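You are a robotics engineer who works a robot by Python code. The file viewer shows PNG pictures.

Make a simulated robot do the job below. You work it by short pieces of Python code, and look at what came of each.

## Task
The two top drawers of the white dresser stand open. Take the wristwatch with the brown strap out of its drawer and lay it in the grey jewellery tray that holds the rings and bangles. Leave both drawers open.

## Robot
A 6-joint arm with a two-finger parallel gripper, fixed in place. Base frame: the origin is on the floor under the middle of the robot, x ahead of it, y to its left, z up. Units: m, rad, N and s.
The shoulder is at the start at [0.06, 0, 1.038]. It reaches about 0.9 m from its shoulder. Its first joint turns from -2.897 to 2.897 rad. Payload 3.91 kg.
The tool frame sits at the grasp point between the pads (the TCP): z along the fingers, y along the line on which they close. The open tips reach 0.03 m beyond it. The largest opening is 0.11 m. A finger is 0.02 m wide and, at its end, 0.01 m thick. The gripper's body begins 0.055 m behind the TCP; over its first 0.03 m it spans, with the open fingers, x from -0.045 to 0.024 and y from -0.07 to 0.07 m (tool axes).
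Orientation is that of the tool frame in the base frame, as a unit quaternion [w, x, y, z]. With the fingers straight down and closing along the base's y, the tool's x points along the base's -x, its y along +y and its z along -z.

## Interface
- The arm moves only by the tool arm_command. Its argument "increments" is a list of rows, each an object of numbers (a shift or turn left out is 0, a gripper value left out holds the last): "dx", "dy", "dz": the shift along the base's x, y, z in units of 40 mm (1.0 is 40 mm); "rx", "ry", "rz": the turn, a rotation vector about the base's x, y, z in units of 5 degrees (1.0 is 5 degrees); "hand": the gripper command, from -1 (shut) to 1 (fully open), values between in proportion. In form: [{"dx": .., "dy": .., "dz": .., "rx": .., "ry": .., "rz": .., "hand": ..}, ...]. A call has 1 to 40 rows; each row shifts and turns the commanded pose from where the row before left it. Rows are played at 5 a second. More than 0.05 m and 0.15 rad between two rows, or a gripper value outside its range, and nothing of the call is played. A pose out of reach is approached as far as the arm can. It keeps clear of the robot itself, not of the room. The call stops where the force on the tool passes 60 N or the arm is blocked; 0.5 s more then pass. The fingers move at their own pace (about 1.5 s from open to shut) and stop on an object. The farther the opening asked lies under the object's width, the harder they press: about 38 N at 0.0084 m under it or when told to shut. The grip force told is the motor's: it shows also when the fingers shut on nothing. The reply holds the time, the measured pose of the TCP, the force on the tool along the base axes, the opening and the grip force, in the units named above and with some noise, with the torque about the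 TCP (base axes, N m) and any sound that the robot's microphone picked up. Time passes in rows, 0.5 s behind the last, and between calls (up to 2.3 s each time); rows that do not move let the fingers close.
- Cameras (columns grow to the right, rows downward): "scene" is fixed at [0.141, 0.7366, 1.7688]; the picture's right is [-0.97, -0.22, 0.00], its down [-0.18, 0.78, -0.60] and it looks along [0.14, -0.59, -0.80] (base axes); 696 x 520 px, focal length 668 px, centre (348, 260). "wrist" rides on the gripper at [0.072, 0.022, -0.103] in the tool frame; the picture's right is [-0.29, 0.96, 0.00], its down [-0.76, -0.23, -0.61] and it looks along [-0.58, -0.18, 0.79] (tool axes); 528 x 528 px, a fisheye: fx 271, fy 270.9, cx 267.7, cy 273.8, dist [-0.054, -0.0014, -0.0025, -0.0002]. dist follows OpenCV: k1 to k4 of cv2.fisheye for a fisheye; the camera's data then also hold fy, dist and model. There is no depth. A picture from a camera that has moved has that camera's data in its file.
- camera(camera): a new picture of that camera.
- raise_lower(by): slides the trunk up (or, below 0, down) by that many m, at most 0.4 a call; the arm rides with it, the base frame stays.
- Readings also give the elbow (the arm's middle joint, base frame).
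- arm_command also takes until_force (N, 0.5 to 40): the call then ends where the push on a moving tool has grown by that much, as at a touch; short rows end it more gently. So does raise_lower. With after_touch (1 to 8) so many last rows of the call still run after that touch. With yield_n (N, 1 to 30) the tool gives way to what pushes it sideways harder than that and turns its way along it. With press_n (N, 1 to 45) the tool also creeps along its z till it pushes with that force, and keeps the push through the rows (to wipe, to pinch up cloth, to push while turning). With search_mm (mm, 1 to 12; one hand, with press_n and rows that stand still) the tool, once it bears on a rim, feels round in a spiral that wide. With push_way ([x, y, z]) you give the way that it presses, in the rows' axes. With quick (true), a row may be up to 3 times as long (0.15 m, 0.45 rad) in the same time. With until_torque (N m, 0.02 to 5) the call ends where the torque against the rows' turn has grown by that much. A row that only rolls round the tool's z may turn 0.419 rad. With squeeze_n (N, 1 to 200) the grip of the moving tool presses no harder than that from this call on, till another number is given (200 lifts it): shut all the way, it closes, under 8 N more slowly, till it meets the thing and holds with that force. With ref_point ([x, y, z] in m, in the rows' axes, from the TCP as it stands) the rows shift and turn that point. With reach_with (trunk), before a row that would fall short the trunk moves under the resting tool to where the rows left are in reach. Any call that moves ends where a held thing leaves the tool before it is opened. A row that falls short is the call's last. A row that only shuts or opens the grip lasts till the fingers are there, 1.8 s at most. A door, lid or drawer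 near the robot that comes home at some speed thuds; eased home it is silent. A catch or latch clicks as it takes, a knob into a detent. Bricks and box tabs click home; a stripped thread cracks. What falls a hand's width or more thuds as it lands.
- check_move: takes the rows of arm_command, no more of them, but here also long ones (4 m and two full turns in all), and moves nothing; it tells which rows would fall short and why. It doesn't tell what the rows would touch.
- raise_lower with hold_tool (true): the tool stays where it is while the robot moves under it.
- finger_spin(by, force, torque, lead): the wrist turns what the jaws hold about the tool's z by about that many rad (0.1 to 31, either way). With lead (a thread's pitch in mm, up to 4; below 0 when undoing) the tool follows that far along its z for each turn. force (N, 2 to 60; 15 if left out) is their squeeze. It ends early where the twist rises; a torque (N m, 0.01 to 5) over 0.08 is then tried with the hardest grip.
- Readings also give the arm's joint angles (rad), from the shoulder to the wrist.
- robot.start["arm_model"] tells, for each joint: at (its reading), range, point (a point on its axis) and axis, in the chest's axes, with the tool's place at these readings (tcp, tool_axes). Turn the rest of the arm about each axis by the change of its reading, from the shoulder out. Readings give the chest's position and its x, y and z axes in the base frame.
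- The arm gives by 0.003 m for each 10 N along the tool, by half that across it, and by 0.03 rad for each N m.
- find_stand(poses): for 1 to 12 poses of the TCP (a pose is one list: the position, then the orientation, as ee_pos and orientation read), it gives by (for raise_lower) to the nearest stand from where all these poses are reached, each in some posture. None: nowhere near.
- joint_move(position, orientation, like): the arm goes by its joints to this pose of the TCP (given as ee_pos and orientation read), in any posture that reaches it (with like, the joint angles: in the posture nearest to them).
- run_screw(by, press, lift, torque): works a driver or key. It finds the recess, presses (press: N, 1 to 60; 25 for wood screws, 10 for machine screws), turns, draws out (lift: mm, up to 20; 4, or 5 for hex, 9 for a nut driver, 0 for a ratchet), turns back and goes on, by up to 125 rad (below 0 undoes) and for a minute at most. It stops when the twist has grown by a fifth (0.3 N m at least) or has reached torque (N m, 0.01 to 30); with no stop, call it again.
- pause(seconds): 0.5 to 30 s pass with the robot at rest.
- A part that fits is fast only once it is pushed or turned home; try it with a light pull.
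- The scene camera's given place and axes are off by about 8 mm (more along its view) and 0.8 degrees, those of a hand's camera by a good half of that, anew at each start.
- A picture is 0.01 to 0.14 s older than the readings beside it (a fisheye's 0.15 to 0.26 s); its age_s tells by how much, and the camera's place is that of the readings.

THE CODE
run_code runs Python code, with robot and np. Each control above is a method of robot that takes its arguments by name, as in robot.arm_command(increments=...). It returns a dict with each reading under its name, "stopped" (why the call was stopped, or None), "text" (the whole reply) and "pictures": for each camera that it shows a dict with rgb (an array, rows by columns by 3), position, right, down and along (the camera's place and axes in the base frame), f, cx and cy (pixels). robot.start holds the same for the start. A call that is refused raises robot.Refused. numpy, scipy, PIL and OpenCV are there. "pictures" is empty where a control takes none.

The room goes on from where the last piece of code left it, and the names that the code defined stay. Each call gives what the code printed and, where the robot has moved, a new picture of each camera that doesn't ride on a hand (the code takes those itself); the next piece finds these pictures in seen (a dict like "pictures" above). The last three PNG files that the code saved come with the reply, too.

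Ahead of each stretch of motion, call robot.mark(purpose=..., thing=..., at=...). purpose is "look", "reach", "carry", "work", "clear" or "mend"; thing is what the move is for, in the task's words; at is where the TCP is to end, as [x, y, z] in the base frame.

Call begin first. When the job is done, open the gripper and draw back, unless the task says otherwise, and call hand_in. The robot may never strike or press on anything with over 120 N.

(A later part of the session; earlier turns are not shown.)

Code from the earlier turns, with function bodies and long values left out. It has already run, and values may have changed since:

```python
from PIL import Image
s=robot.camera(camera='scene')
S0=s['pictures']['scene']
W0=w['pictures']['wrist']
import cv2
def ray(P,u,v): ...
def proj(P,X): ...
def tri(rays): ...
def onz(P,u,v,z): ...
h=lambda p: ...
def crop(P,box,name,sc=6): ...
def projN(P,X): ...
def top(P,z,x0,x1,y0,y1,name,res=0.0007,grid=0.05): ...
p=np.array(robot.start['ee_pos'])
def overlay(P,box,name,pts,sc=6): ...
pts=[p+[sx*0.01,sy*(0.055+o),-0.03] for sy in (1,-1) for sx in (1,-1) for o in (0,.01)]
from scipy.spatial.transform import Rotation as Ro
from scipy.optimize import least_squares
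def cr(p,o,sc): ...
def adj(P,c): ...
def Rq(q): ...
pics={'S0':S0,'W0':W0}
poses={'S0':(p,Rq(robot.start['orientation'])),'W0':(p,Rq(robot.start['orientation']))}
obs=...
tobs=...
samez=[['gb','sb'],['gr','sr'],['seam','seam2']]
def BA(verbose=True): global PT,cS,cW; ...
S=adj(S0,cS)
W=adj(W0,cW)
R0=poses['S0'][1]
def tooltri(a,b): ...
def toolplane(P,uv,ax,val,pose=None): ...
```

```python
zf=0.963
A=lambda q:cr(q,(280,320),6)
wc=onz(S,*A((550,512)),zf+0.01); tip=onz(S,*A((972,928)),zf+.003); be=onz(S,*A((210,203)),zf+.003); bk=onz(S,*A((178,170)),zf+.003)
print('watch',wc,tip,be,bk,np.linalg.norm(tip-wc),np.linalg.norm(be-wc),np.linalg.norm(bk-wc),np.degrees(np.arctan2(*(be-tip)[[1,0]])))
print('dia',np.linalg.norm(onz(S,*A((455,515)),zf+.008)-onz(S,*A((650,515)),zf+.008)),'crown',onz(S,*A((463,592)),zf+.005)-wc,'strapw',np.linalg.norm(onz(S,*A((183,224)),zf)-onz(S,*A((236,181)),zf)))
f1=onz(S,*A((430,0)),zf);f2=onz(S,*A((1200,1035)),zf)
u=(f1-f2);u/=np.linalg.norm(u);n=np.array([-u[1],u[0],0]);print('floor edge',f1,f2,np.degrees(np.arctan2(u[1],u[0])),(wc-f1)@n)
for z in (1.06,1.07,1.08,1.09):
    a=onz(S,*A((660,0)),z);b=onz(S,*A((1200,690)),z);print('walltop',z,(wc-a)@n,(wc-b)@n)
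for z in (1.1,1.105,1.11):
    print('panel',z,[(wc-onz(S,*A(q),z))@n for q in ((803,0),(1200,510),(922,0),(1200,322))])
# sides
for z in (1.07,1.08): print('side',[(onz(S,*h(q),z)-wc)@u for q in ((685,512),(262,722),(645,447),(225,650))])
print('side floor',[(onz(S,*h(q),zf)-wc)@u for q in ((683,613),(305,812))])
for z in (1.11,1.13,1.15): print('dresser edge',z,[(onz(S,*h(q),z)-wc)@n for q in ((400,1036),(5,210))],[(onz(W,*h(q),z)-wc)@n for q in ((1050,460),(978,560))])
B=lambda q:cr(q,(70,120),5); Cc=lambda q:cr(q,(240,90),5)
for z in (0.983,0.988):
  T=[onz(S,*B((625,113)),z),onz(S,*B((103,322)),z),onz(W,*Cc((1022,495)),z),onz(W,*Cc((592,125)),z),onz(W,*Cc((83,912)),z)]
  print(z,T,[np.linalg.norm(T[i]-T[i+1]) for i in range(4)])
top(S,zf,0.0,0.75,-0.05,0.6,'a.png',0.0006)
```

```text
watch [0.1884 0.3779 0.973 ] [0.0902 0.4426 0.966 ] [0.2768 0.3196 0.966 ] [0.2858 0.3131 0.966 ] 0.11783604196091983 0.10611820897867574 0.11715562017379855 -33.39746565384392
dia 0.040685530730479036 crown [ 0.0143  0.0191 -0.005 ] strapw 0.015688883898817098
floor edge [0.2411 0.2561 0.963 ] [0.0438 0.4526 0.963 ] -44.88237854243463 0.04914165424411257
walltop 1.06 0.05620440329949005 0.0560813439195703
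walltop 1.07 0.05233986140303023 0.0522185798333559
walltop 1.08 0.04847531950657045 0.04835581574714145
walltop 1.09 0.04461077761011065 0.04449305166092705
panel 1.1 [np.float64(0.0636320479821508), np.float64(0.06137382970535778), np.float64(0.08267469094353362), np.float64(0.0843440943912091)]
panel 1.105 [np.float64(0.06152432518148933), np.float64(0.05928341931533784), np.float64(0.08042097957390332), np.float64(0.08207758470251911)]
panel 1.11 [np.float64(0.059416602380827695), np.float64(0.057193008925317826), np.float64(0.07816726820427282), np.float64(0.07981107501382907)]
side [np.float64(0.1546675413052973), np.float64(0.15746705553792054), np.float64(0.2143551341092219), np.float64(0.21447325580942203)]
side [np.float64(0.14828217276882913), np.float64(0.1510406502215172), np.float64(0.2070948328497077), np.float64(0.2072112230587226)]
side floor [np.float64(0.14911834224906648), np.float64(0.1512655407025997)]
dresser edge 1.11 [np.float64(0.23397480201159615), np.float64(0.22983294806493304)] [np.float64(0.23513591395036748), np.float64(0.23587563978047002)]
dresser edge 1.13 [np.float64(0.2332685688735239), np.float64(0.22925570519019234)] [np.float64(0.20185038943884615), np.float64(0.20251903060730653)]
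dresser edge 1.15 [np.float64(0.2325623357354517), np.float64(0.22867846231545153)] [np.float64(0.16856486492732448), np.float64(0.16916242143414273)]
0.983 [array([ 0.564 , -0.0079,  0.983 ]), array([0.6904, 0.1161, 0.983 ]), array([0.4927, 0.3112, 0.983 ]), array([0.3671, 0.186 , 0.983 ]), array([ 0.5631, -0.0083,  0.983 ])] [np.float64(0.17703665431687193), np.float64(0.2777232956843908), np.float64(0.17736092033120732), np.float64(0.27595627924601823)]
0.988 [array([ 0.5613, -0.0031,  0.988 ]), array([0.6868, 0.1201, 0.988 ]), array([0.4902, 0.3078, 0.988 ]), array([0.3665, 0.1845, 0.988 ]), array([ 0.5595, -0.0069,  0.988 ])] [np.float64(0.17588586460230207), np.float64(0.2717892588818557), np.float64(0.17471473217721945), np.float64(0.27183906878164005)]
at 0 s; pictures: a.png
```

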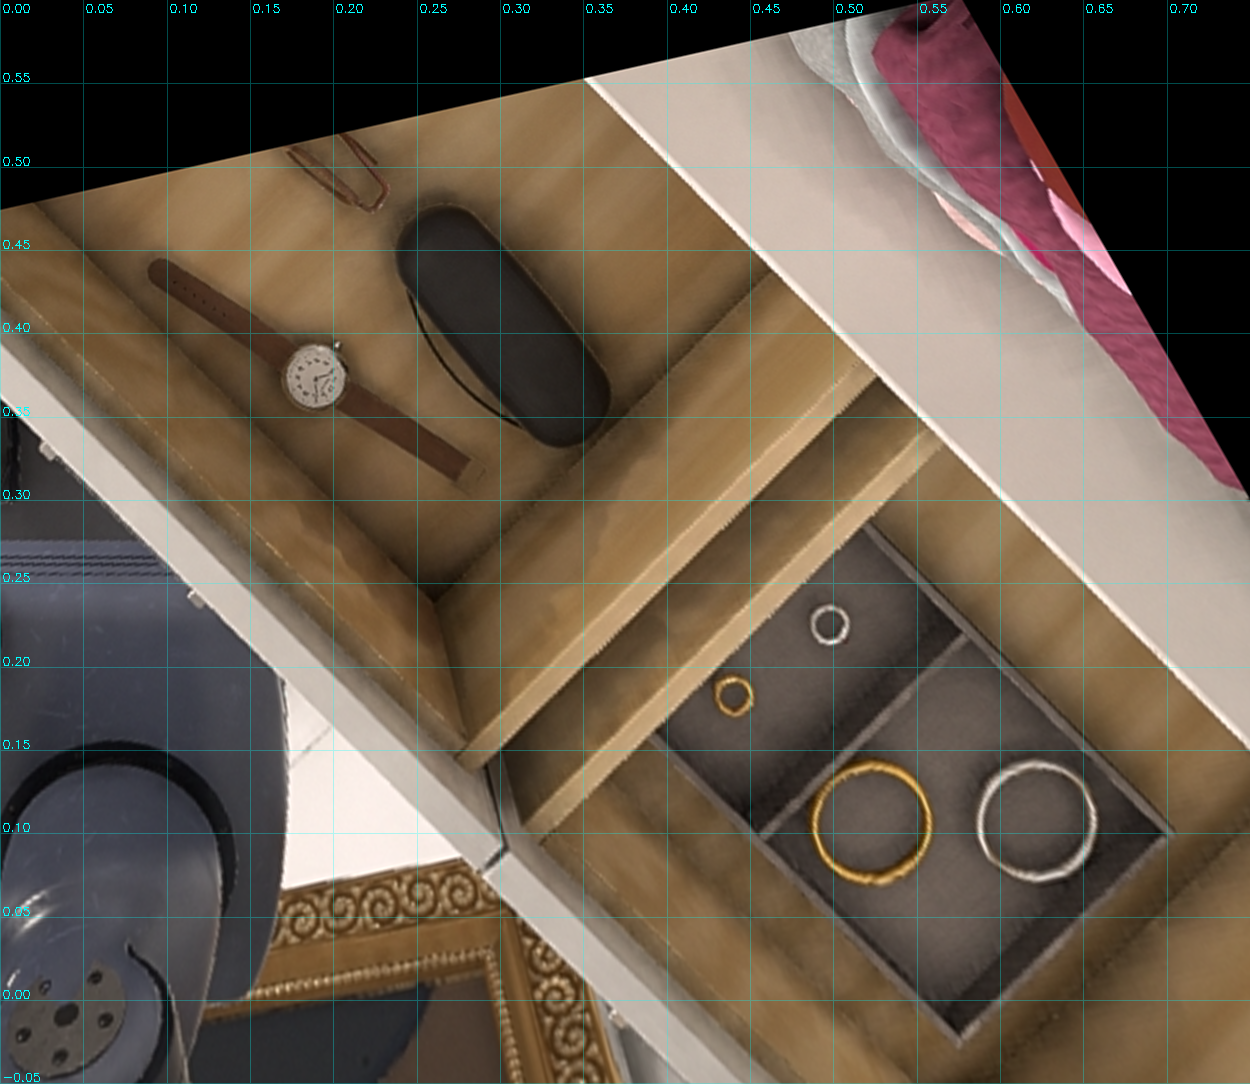

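```python
Rd=Rq([0,0,1,0])
def Ryaw(deg): return Ro.from_euler('z',deg,degrees=True).as_matrix()@Rd
def quat(R): q=Ro.from_matrix(R).as_quat(); return [q[3],q[0],q[1],q[2]]
cur={'p':p.copy(),'R':R0.copy(),'w':0.11}
hv=lambda w:float(np.clip(w/0.055-1,-1,1))
def rows_from(ps,Rs,ws):
    rows=[];pp,RR=cur['p'],cur['R']
    for a,b,w in zip(ps,Rs,ws):
        d=(a-pp)/0.04; r=np.degrees(Ro.from_matrix(b@RR.T).as_rotvec())/5
        row=dict(dx=d[0],dy=d[1],dz=d[2],rx=r[0],ry=r[1],rz=r[2]); row={k:float(v) for k,v in row.items()}
        if w is not None: row['hand']=hv(w)
        rows.append(row); pp,RR=a,b
    return rows
from math import comb
def plan(pt,R=None,w=None,N=10,ctrl=()):
    R=cur['R'] if R is None else R; C=[cur['p']]+[np.array(c) for c in ctrl]+[np.array(pt,float)]; m=len(C)-1
    t=np.arange(1,N+1)/N; ss=t*t*(3-2*t); rv=Ro.from_matrix(R@cur['R'].T).as_rotvec()
    ps=[sum(comb(m,i)*(1-q)**(m-i)*q**i*C[i] for i in range(m+1)) for q in ss]
    Rs=[Ro.from_rotvec(rv*q).as_matrix()@cur['R'] for q in ss]
    ws=[None if w is None else cur['w']+(w-cur['w'])*q for q in ss]
    return rows_from(ps,Rs,ws),ps[-1],Rs[-1],w
def go(pl,**kw):
    global last
    rows,pe,Re,w=pl; last=robot.arm_command(increments=rows,**kw)
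    if last['stopped']: cur['p']=np.array(last['ee_pos']);cur['R']=Rq(last['orientation'])
    else: cur['p'],cur['R']=pe,Re
    if w is not None: cur['w']=w
    print(last['text']); return last
def snap(i):
    for k,c in (('S','scene'),('W','wrist')):
        pics[k+str(i)]=robot.camera(camera=c)['pictures'][c]; poses[k+str(i)]=(np.array(last['ee_pos']),Rq(last['orientation']))
    return pics['S%s'%i],pics['W%s'%i]
Rg=Ryaw(-37)
g=wc+Rg[:,1]*0.015
pl=plan([g[0],g[1],1.15],Rg,0.082,N=16,ctrl=[[g[0]+0.01,g[1]-0.02,1.22]])
print(robot.check_move(increments=pl[0]+[dict(dz=-3.9)])['text'])
```

```text
every row is in reach
at 0 s; pictures: scene
```

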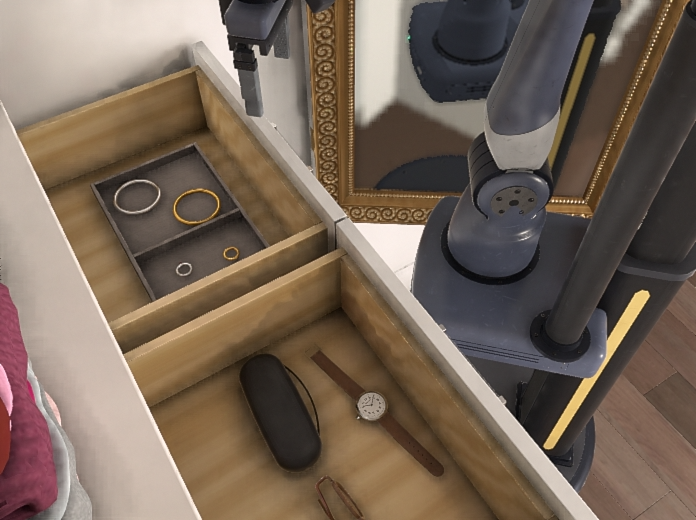

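```python
robot.mark(purpose='reach',thing='wristwatch with the brown strap',at=[float(g[0]),float(g[1]),1.15])
go(pl)
S1,W1=snap(1)
Image.fromarray(S1['rgb']).resize((1392,1040),Image.LANCZOS).save('a.png')
Image.fromarray(W1['rgb']).resize((1056,1056),Image.LANCZOS).save('b.png')
_=top(adj(W1,cW),zf,0.0,0.6,0.1,0.6,'c.png',0.0005)
```

```text
t: 4.2
ee_pos: [0.1973, 0.3883, 1.1509]
orientation: [0.001, 0.316, 0.949, -0.001]
contact_force: [-0.2, 0.4, 0.0]
ft_torque: [0.01, -0.01, -0.02]
gripper_width: 0.0815
finger_force: 0.1
joint angles: [-1.23, 0.293, 0.0, 1.306, -0.003, 1.545, 1.876]
elbow: [0.0869, 0.0706, 1.3933]
joints allow a turn about the tool's z of: [1.047, -4.887]
trunk travel left (down, up): [-0.478, 0.112]
chest position: [-0.0005, 0.0023, 1.038]
chest axes: [[1.0, 0.0, 0.0], [0.0, 1.0, -0.0012], [0.0, 0.0012, 1.0]]
at 4 s; pictures: scene, a.png, b.png, c.png
```

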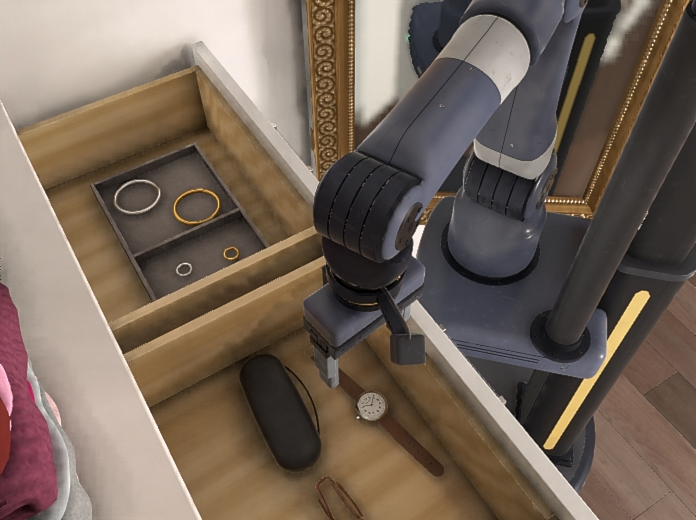

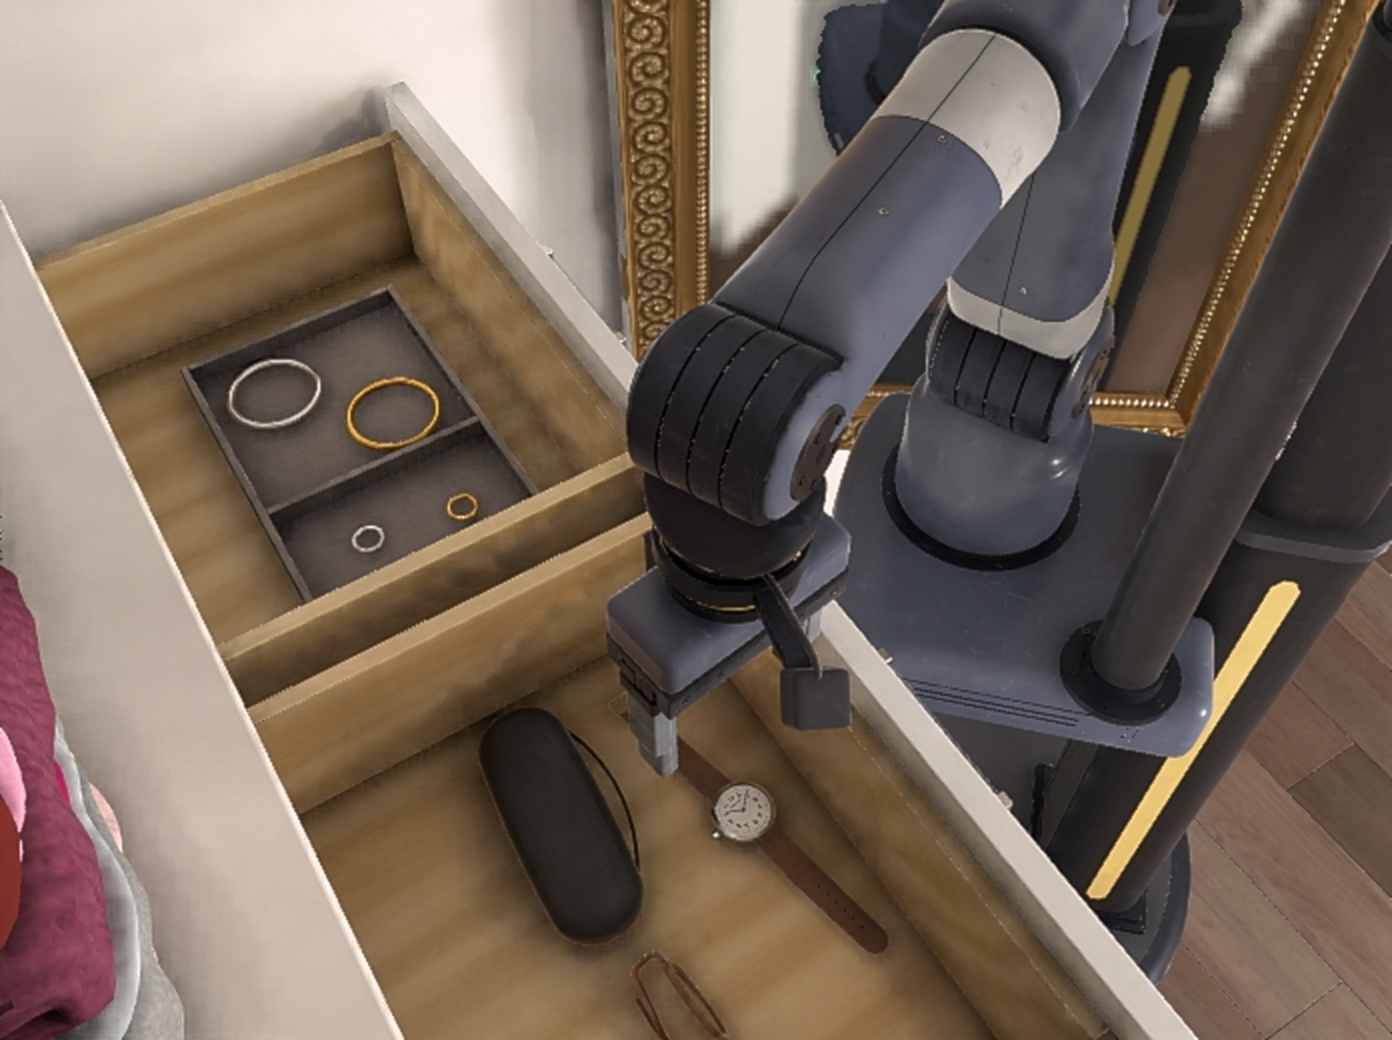

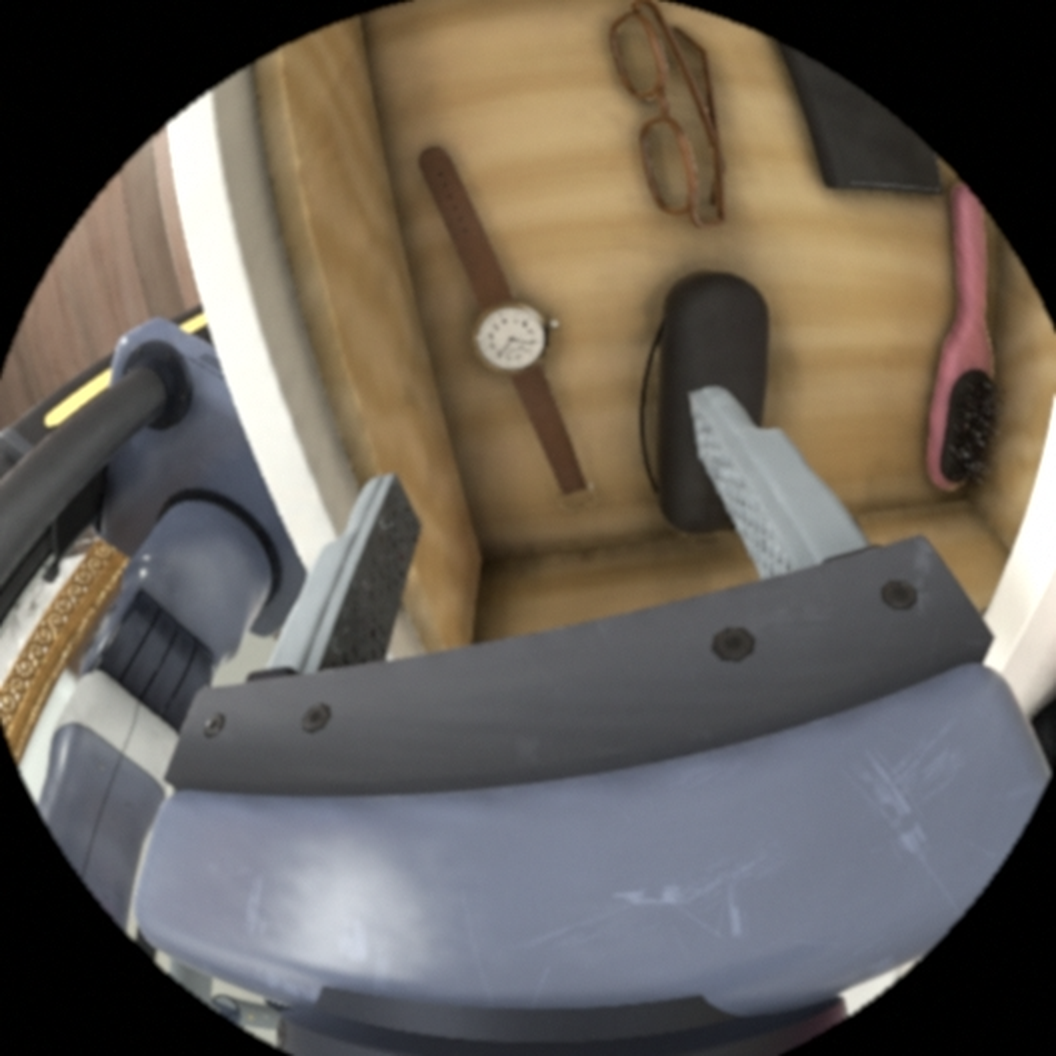

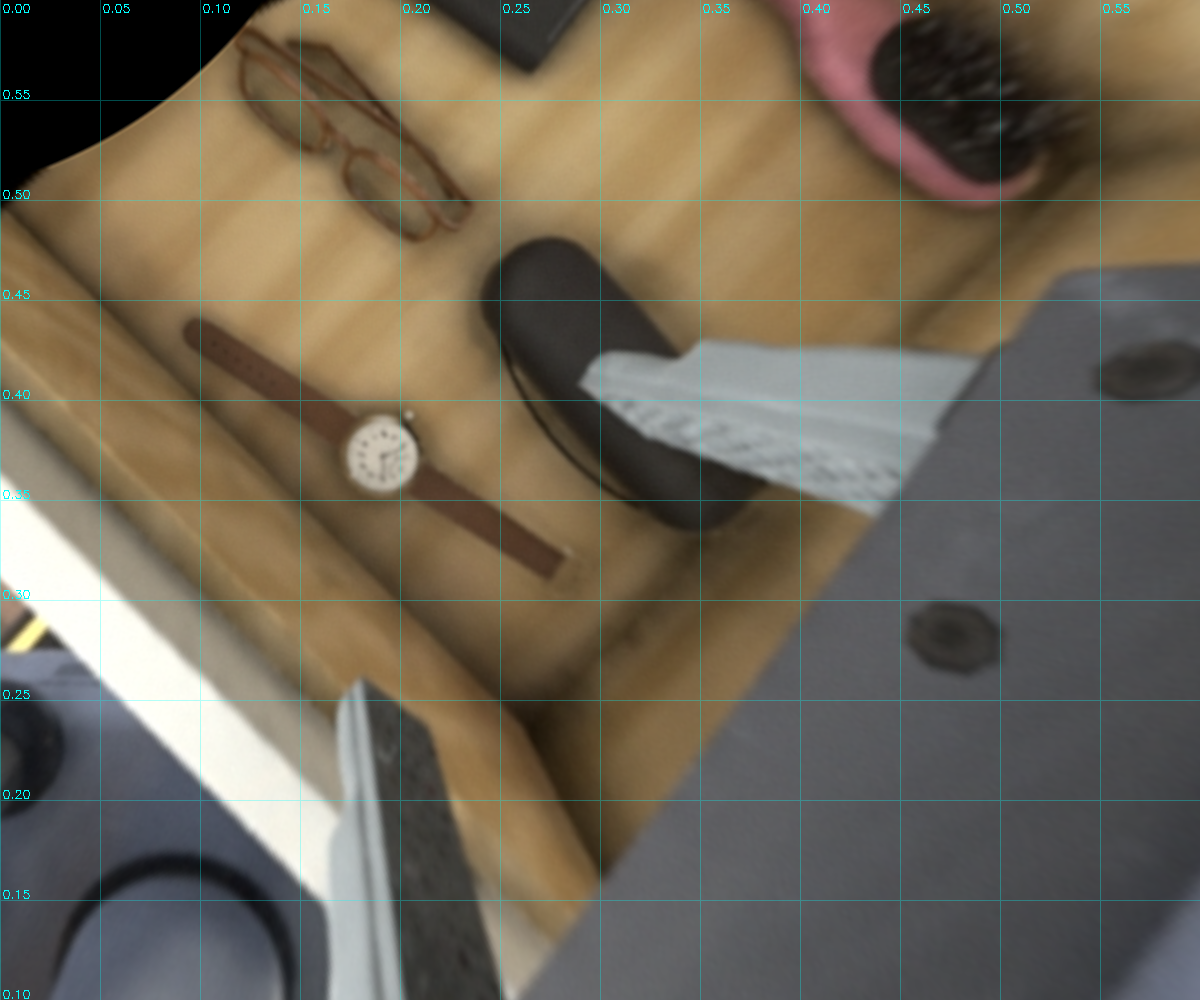

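```python
crop(W1,(170,50,380,300),'a.png',5);crop(S1,(290,250,460,490),'b.png',5);crop(S1,(295,320,400,430),'c.png',10)
```

```text
at 4 s; pictures: a.png, b.png, c.png
```

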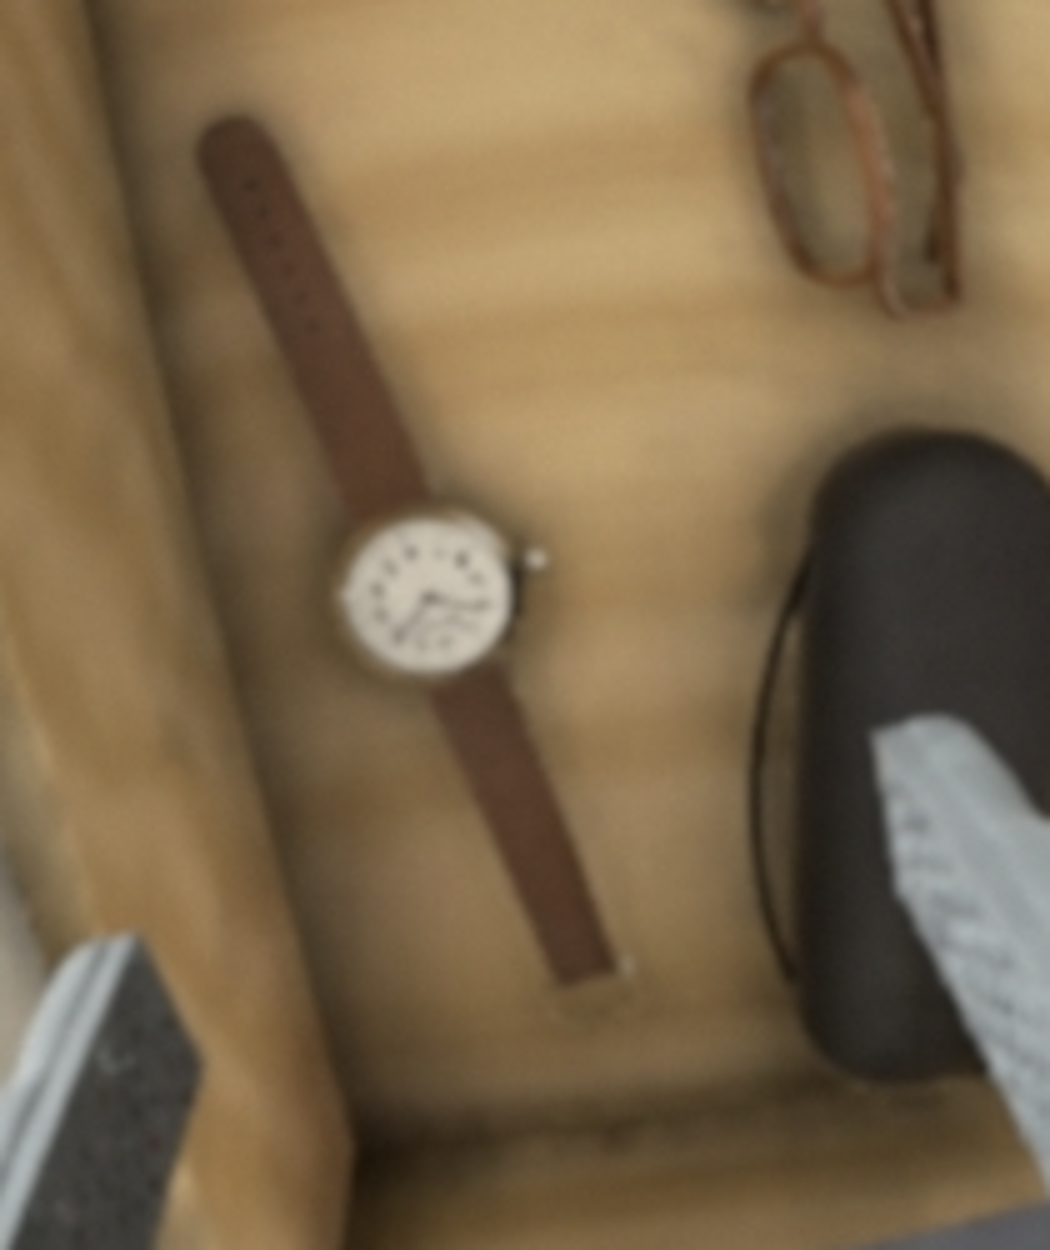

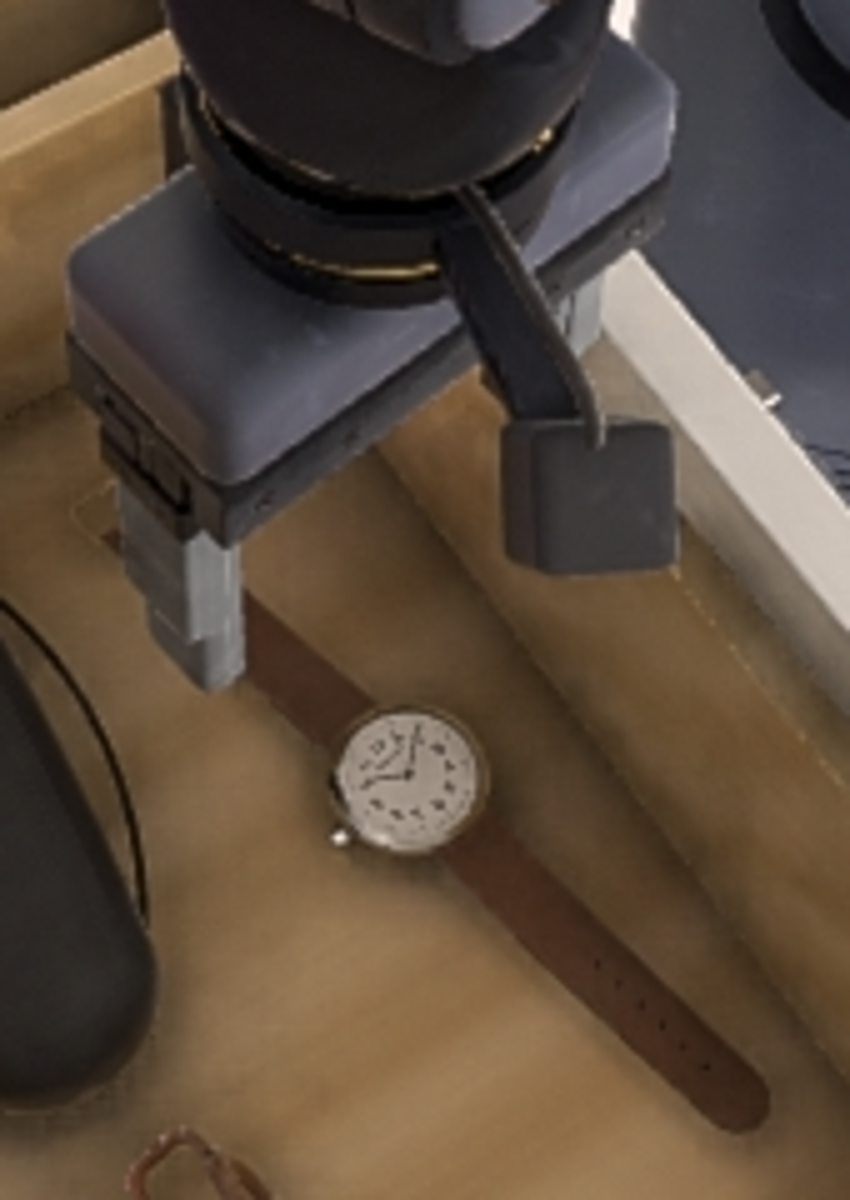

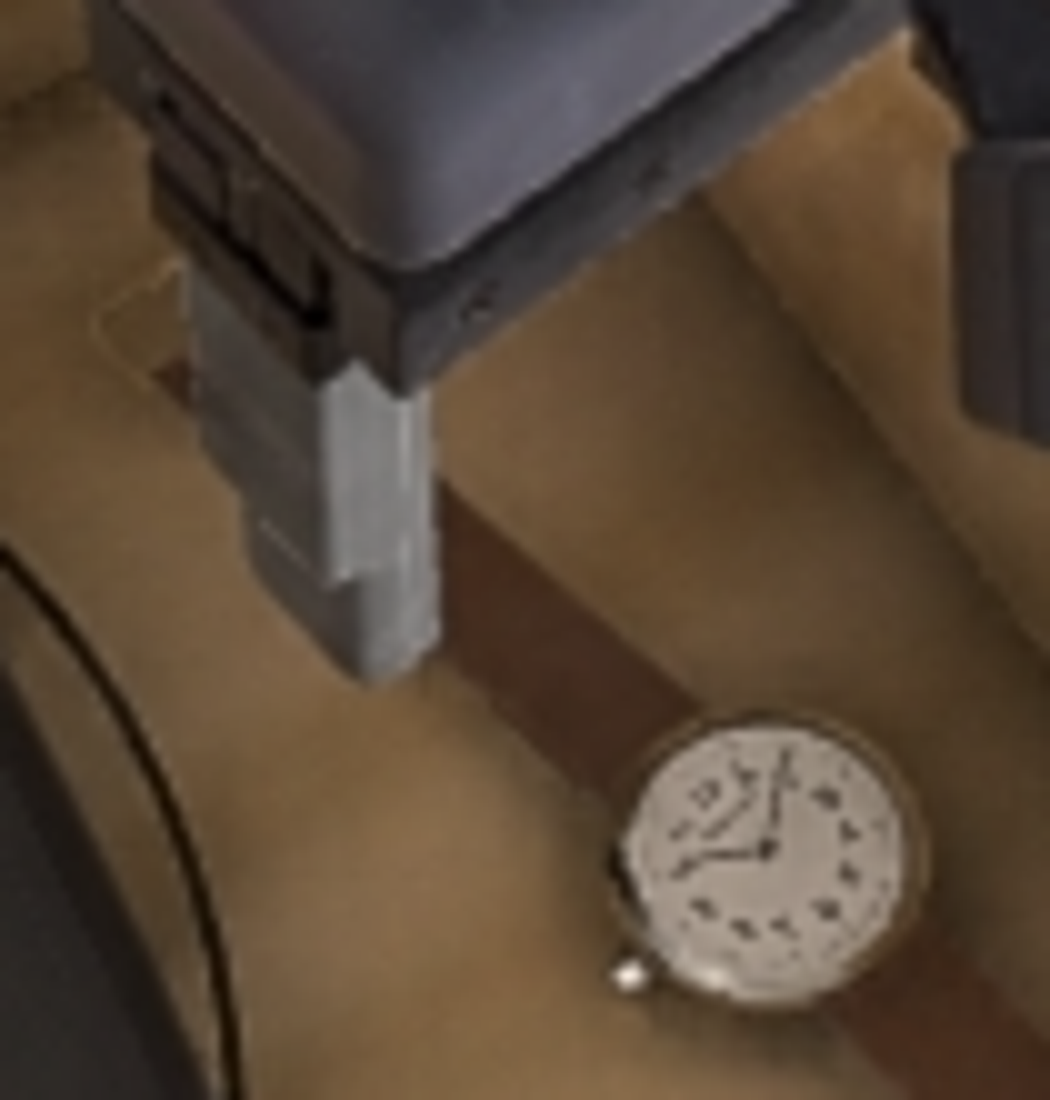

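```python
Aw=lambda q:cr(q,(170,50),5); Bs=lambda q:cr(q,(290,250),5); Cs=lambda q:cr(q,(295,320),10)
obs+=[('dial','S0',A((549,509)),.4),('dial','W1',Aw((430,597)),.5),('crown','S1',Cs((629,975)),.6),('crown','W1',Aw((536,559)),.8),
('bk1','S0',A((183,224)),.6),('bk1','W1',Aw((617,969)),.7),('bk2','S0',A((236,181)),.6),('bk2','W1',Aw((560,987)),.7),
('hole1','S0',A((907,860)),.4),('hole1','W1',Aw((251,186)),.6),('hole6','S0',A((777,737)),.4),('hole6','W1',Aw((313,326)),.8),
('fc','S0',h((683,613)),1),('fc','W1',Aw((354,1142)),1.5)]
hw=0.0815/2
tobs+=[((.01,hw,.03),'S1',Cs((440,640)),.8),((.01,hw,.03),'W1',Aw((870,733)),1),((-.01,hw,.03),'W1',Aw((897,897)),1),((.01,-hw,.03),'W1',Aw((135,932)),1),((-.01,-hw,.03),'W1',Aw((203,1062)),1)]
# screws on the rail: (index, sign)
sobs=[(0,1,'W1',h((899,594))),(1,1,'W1',h((733,644))),(1,-1,'W1',h((316,717))),(0,-1,'W1',h((214,724))),(0,1,'S1',Cs((480,305))),(1,1,'S1',Cs((655,175)))]
samez=[['gb','sb'],['gr','sr'],['seam','seam2'],['bk1','bk2','hole1','hole6']]
BA()
S=adj(S0,cS);W=adj(W0,cW);Wa=adj(W1,cW)
p1,R1=poses['S1']
for a,b in [(Cs((480,305)),h((899,594))),(Cs((655,175)),h((733,644))),(Bs((636,232)),h((214,724))),(Cs((402,398)),h((922,535)))]:
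    X,e=tri([ray(S,*a),ray(Wa,*b)]); print(R1.T@(X-p1),e)
```

```text
res (0.01, -0.055, 0.03) W0 [ 2.1793 -1.617 ]
  res (-0.01, -0.055, 0.03) W0 [3.2819 0.1586]
  res (-0.01, 0.055, 0.03) W0 [0.7224 1.6876]
  res (0.01, 0.04075, 0.03) S1 [1.4301 0.5527]
  res (-0.01, -0.04075, 0.03) W1 [-0.7577  1.7555]
cost 19.7274364297935 [-0.0047 -0.0039  0.0021  0.0095  0.0076  0.0258] [-0.0004 -0.0032 -0.0032 -0.0024  0.0021  0.0081]
bk1 [0.2814 0.3216 0.9633] [0.0014 0.0015 0.0031]
bk2 [0.273  0.3089 0.9634] [0.0014 0.0016 0.0031]
c1 [ 0.5648 -0.0074  0.9826] [0.0024 0.0024 0.0037]
crown [0.2019 0.3932 0.9703] [0.0012 0.0018 0.0054]
dial [0.1889 0.3736 0.9715] [0.001  0.0018 0.0052]
div [0.4474 0.1119 0.9842] [0.0013 0.0014 0.0024]
fc [0.2605 0.2331 0.9588] [0.0031 0.0085 0.0128]
gb [0.5184 0.1107 0.9706] [0.0015 0.0015 0.0027]
gr [0.4371 0.1852 0.9695] [0.0012 0.0014 0.0021]
hole1 [0.1052 0.4275 0.9634] [0.0011 0.001  0.003 ]
hole6 [0.1345 0.4082 0.9633] [0.0011 0.0011 0.0031]
sb [0.6163 0.1125 0.9706] [0.0019 0.0016 0.0027]
seam [0.2614 0.194  1.1053] [0.0012 0.0013 0.0015]
seam2 [0.2725 0.2054 1.1054] [0.0012 0.0014 0.0015]
sr [0.4942 0.2276 0.9696] [0.0013 0.0013 0.0022]
[ 0.0223  0.0462 -0.062 ] [np.float64(0.00110124842689431), np.float64(0.001101248426894287)]
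[ 0.0221  0.0256 -0.0619] [np.float64(0.0011470620034813154), np.float64(0.001147062003481285)]
[ 0.0212 -0.0469 -0.06  ] [np.float64(0.00022348935576463956), np.float64(0.00022348935576457608)]
[ 0.0217  0.0549 -0.0539] [np.float64(0.001223899046063297), np.float64(0.0012238990460633366)]
at 4 s; pictures: none, as the robot has not moved
```

```python
wc=PT['dial']; n=np.array([1,1,0])/2**.5; u=np.array([1,-1,0])/2**.5
for z in (1.07,1.075,1.08,1.085):
    print(z,[round((wc-onz(S,*A(q),z))@n,4) for q in ((660,0),(1200,690))],[round((wc-onz(Wa,*Aw(q),z))@n,4) for q in ((0,590),(48,760))])
for z in (1.1,1.105,1.11):
    print(z,[round((wc-onz(S,*A(q),z))@n,4) for q in ((803,0),(1200,510))],[round((wc-onz(Wa,*h(q),z))@n,4) for q in ((213,100),(252,320),(335,535))])
for z in (.958,.962): print(z,[round((wc-onz(S,*A(q),z))@n,4) for q in ((430,0),(1200,1035))],[round((wc-onz(Wa,*Aw(q),z))@n,4) for q in ((88,0),(225,630),(354,1142))])
d=(PT['bk1']+PT['bk2'])/2-PT['hole1'];print(np.degrees(np.arctan2(d[1],d[0])))
print((p1-wc)@n,(p1-wc)@Rg,cur['p'])
g=wc+Rg[:,1]*0.015; g[2]=0.9925
def boxpts(c,R,hw):
    return [c+R@[sx*.01,sy*(hw+o),.03] for sx in (1,-1) for sy in (1,-1) for o in (0,.01)]
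gb=g.copy();gb[2]=1.078
pts=boxpts(g,Rg,hw)+[gb+Rg@[sx*.024,-.056,0] for sx in (1,0,-1)]
overlay(Wa,(100,50,400,330),'a.png',pts,4);overlay(S,(230,280,480,500),'b.png',pts,4)
```

```text
1.07 [np.float64(0.0508), np.float64(0.0512)] [np.float64(0.0497), np.float64(0.0501)]
1.075 [np.float64(0.0489), np.float64(0.0493)] [np.float64(0.0476), np.float64(0.0479)]
1.08 [np.float64(0.0469), np.float64(0.0474)] [np.float64(0.0455), np.float64(0.0458)]
1.085 [np.float64(0.045), np.float64(0.0454)] [np.float64(0.0433), np.float64(0.0437)]
1.1 [np.float64(0.0619), np.float64(0.0601)] [np.float64(0.0618), np.float64(0.0643), np.float64(0.0628)]
1.105 [np.float64(0.0598), np.float64(0.058)] [np.float64(0.0588), np.float64(0.0612), np.float64(0.0598)]
1.11 [np.float64(0.0577), np.float64(0.0559)] [np.float64(0.0559), np.float64(0.0582), np.float64(0.0568)]
0.958 [np.float64(0.0494), np.float64(0.0505)] [np.float64(0.0478), np.float64(0.0475), np.float64(0.0484)]
0.962 [np.float64(0.0481), np.float64(0.0492)] [np.float64(0.0468), np.float64(0.0465), np.float64(0.0473)]
-33.11603453468529
0.0163065799798275 [ 0.0022  0.0168 -0.1794] [0.1974 0.3899 1.15  ]
at 4 s; pictures: a.png, b.png
```

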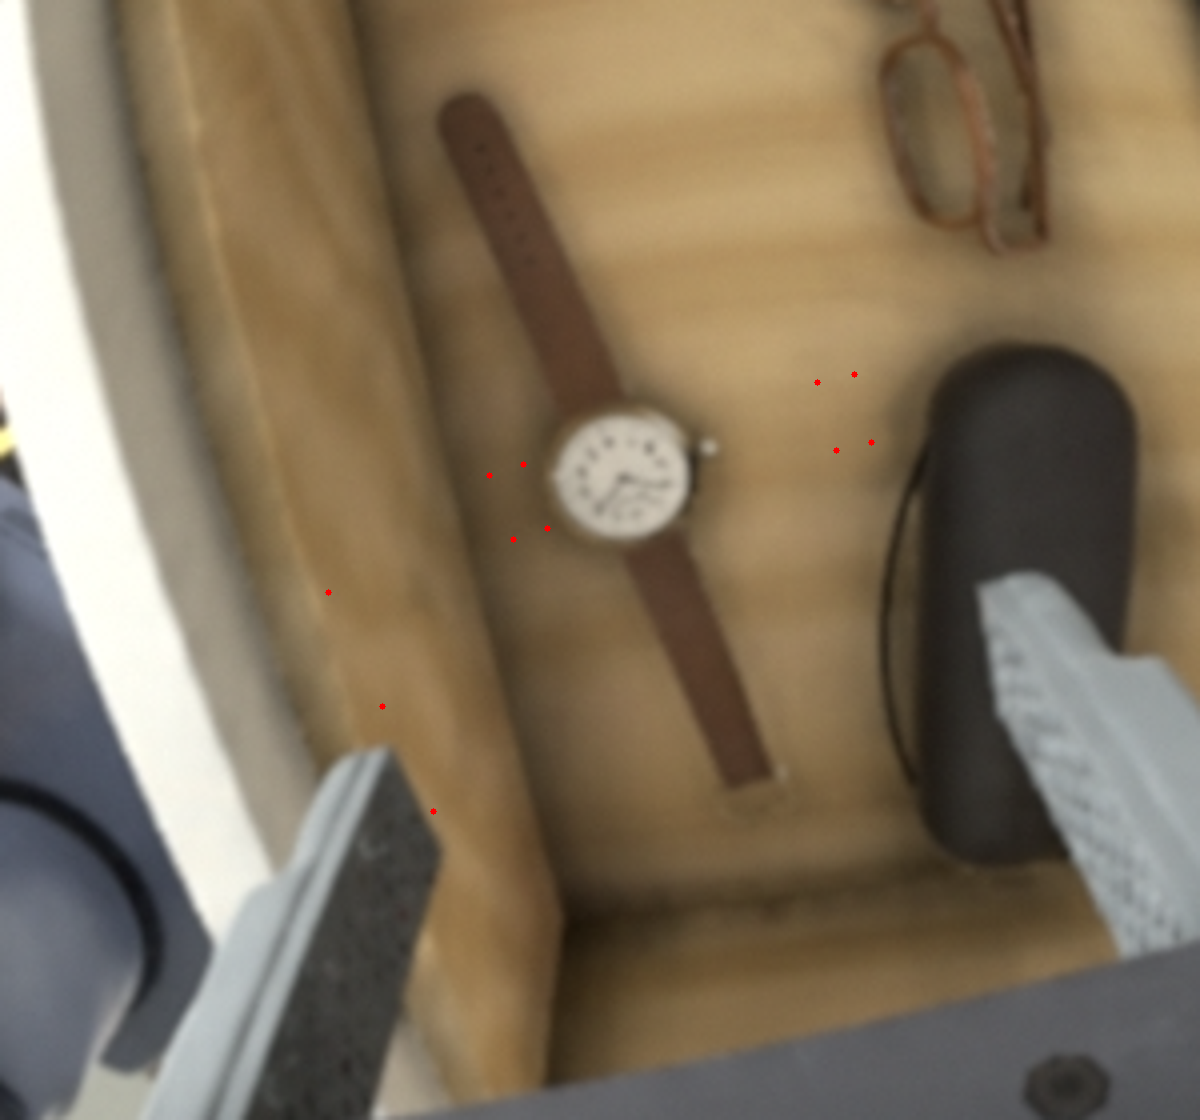

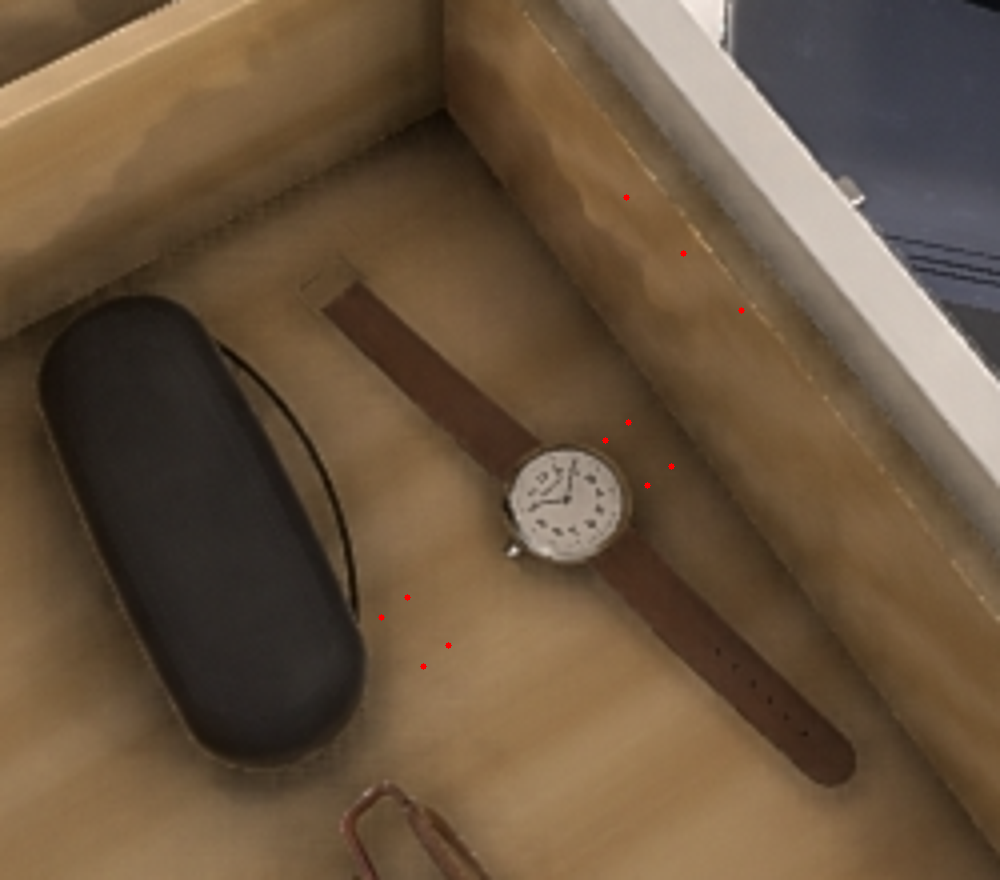

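```python
Rg=Ryaw(-39); Rg=Ro.from_rotvec(np.radians(1.5)*np.cross([0,0,1],Rg[:,1])).as_matrix()@Rg
print(Rg[:,2]@n)
yh=Rg[:,1]*[1,1,0]
tipc=wc+yh*0.0145; tipc[2]=0.963
g=tipc-Rg[:,2]*0.03; pre=g-Rg[:,2]*0.036
print(g,pre)
robot.mark(purpose='reach',thing='wristwatch with the brown strap',at=g.tolist())
go(plan(pre,Rg,None,N=9))
S2,W2=snap(2)
Wb=adj(W2,cW)
pts=boxpts(g,Rg,hw)
overlay(Wb,(60,60,520,420),'a.png',pts,3);crop(S2,(230,260,480,500),'b.png',5)
```

```text
-0.026033548246103322
[0.1985 0.3855 0.993 ] [0.1991 0.3862 1.029 ]
t: 6.3
ee_pos: [0.1986, 0.3848, 1.0281]
orientation: [-0.007, 0.333, 0.943, -0.011]
contact_force: [-0.3, -0.2, 0.9]
ft_torque: [0.0, 0.0, 0.04]
gripper_width: 0.0815
finger_force: 0.1
joint angles: [-1.218, 0.393, 0.0, 1.559, 0.012, 1.213, 1.892]
elbow: [0.0975, 0.1052, 1.3884]
joints allow a turn about the tool's z of: [1.047, -4.887]
trunk travel left (down, up): [-0.478, 0.112]
chest position: [-0.0005, 0.0024, 1.038]
chest axes: [[1.0, 0.0, 0.0], [0.0, 1.0, -0.0013], [0.0, 0.0013, 1.0]]
at 6 s; pictures: scene, a.png, b.png
```

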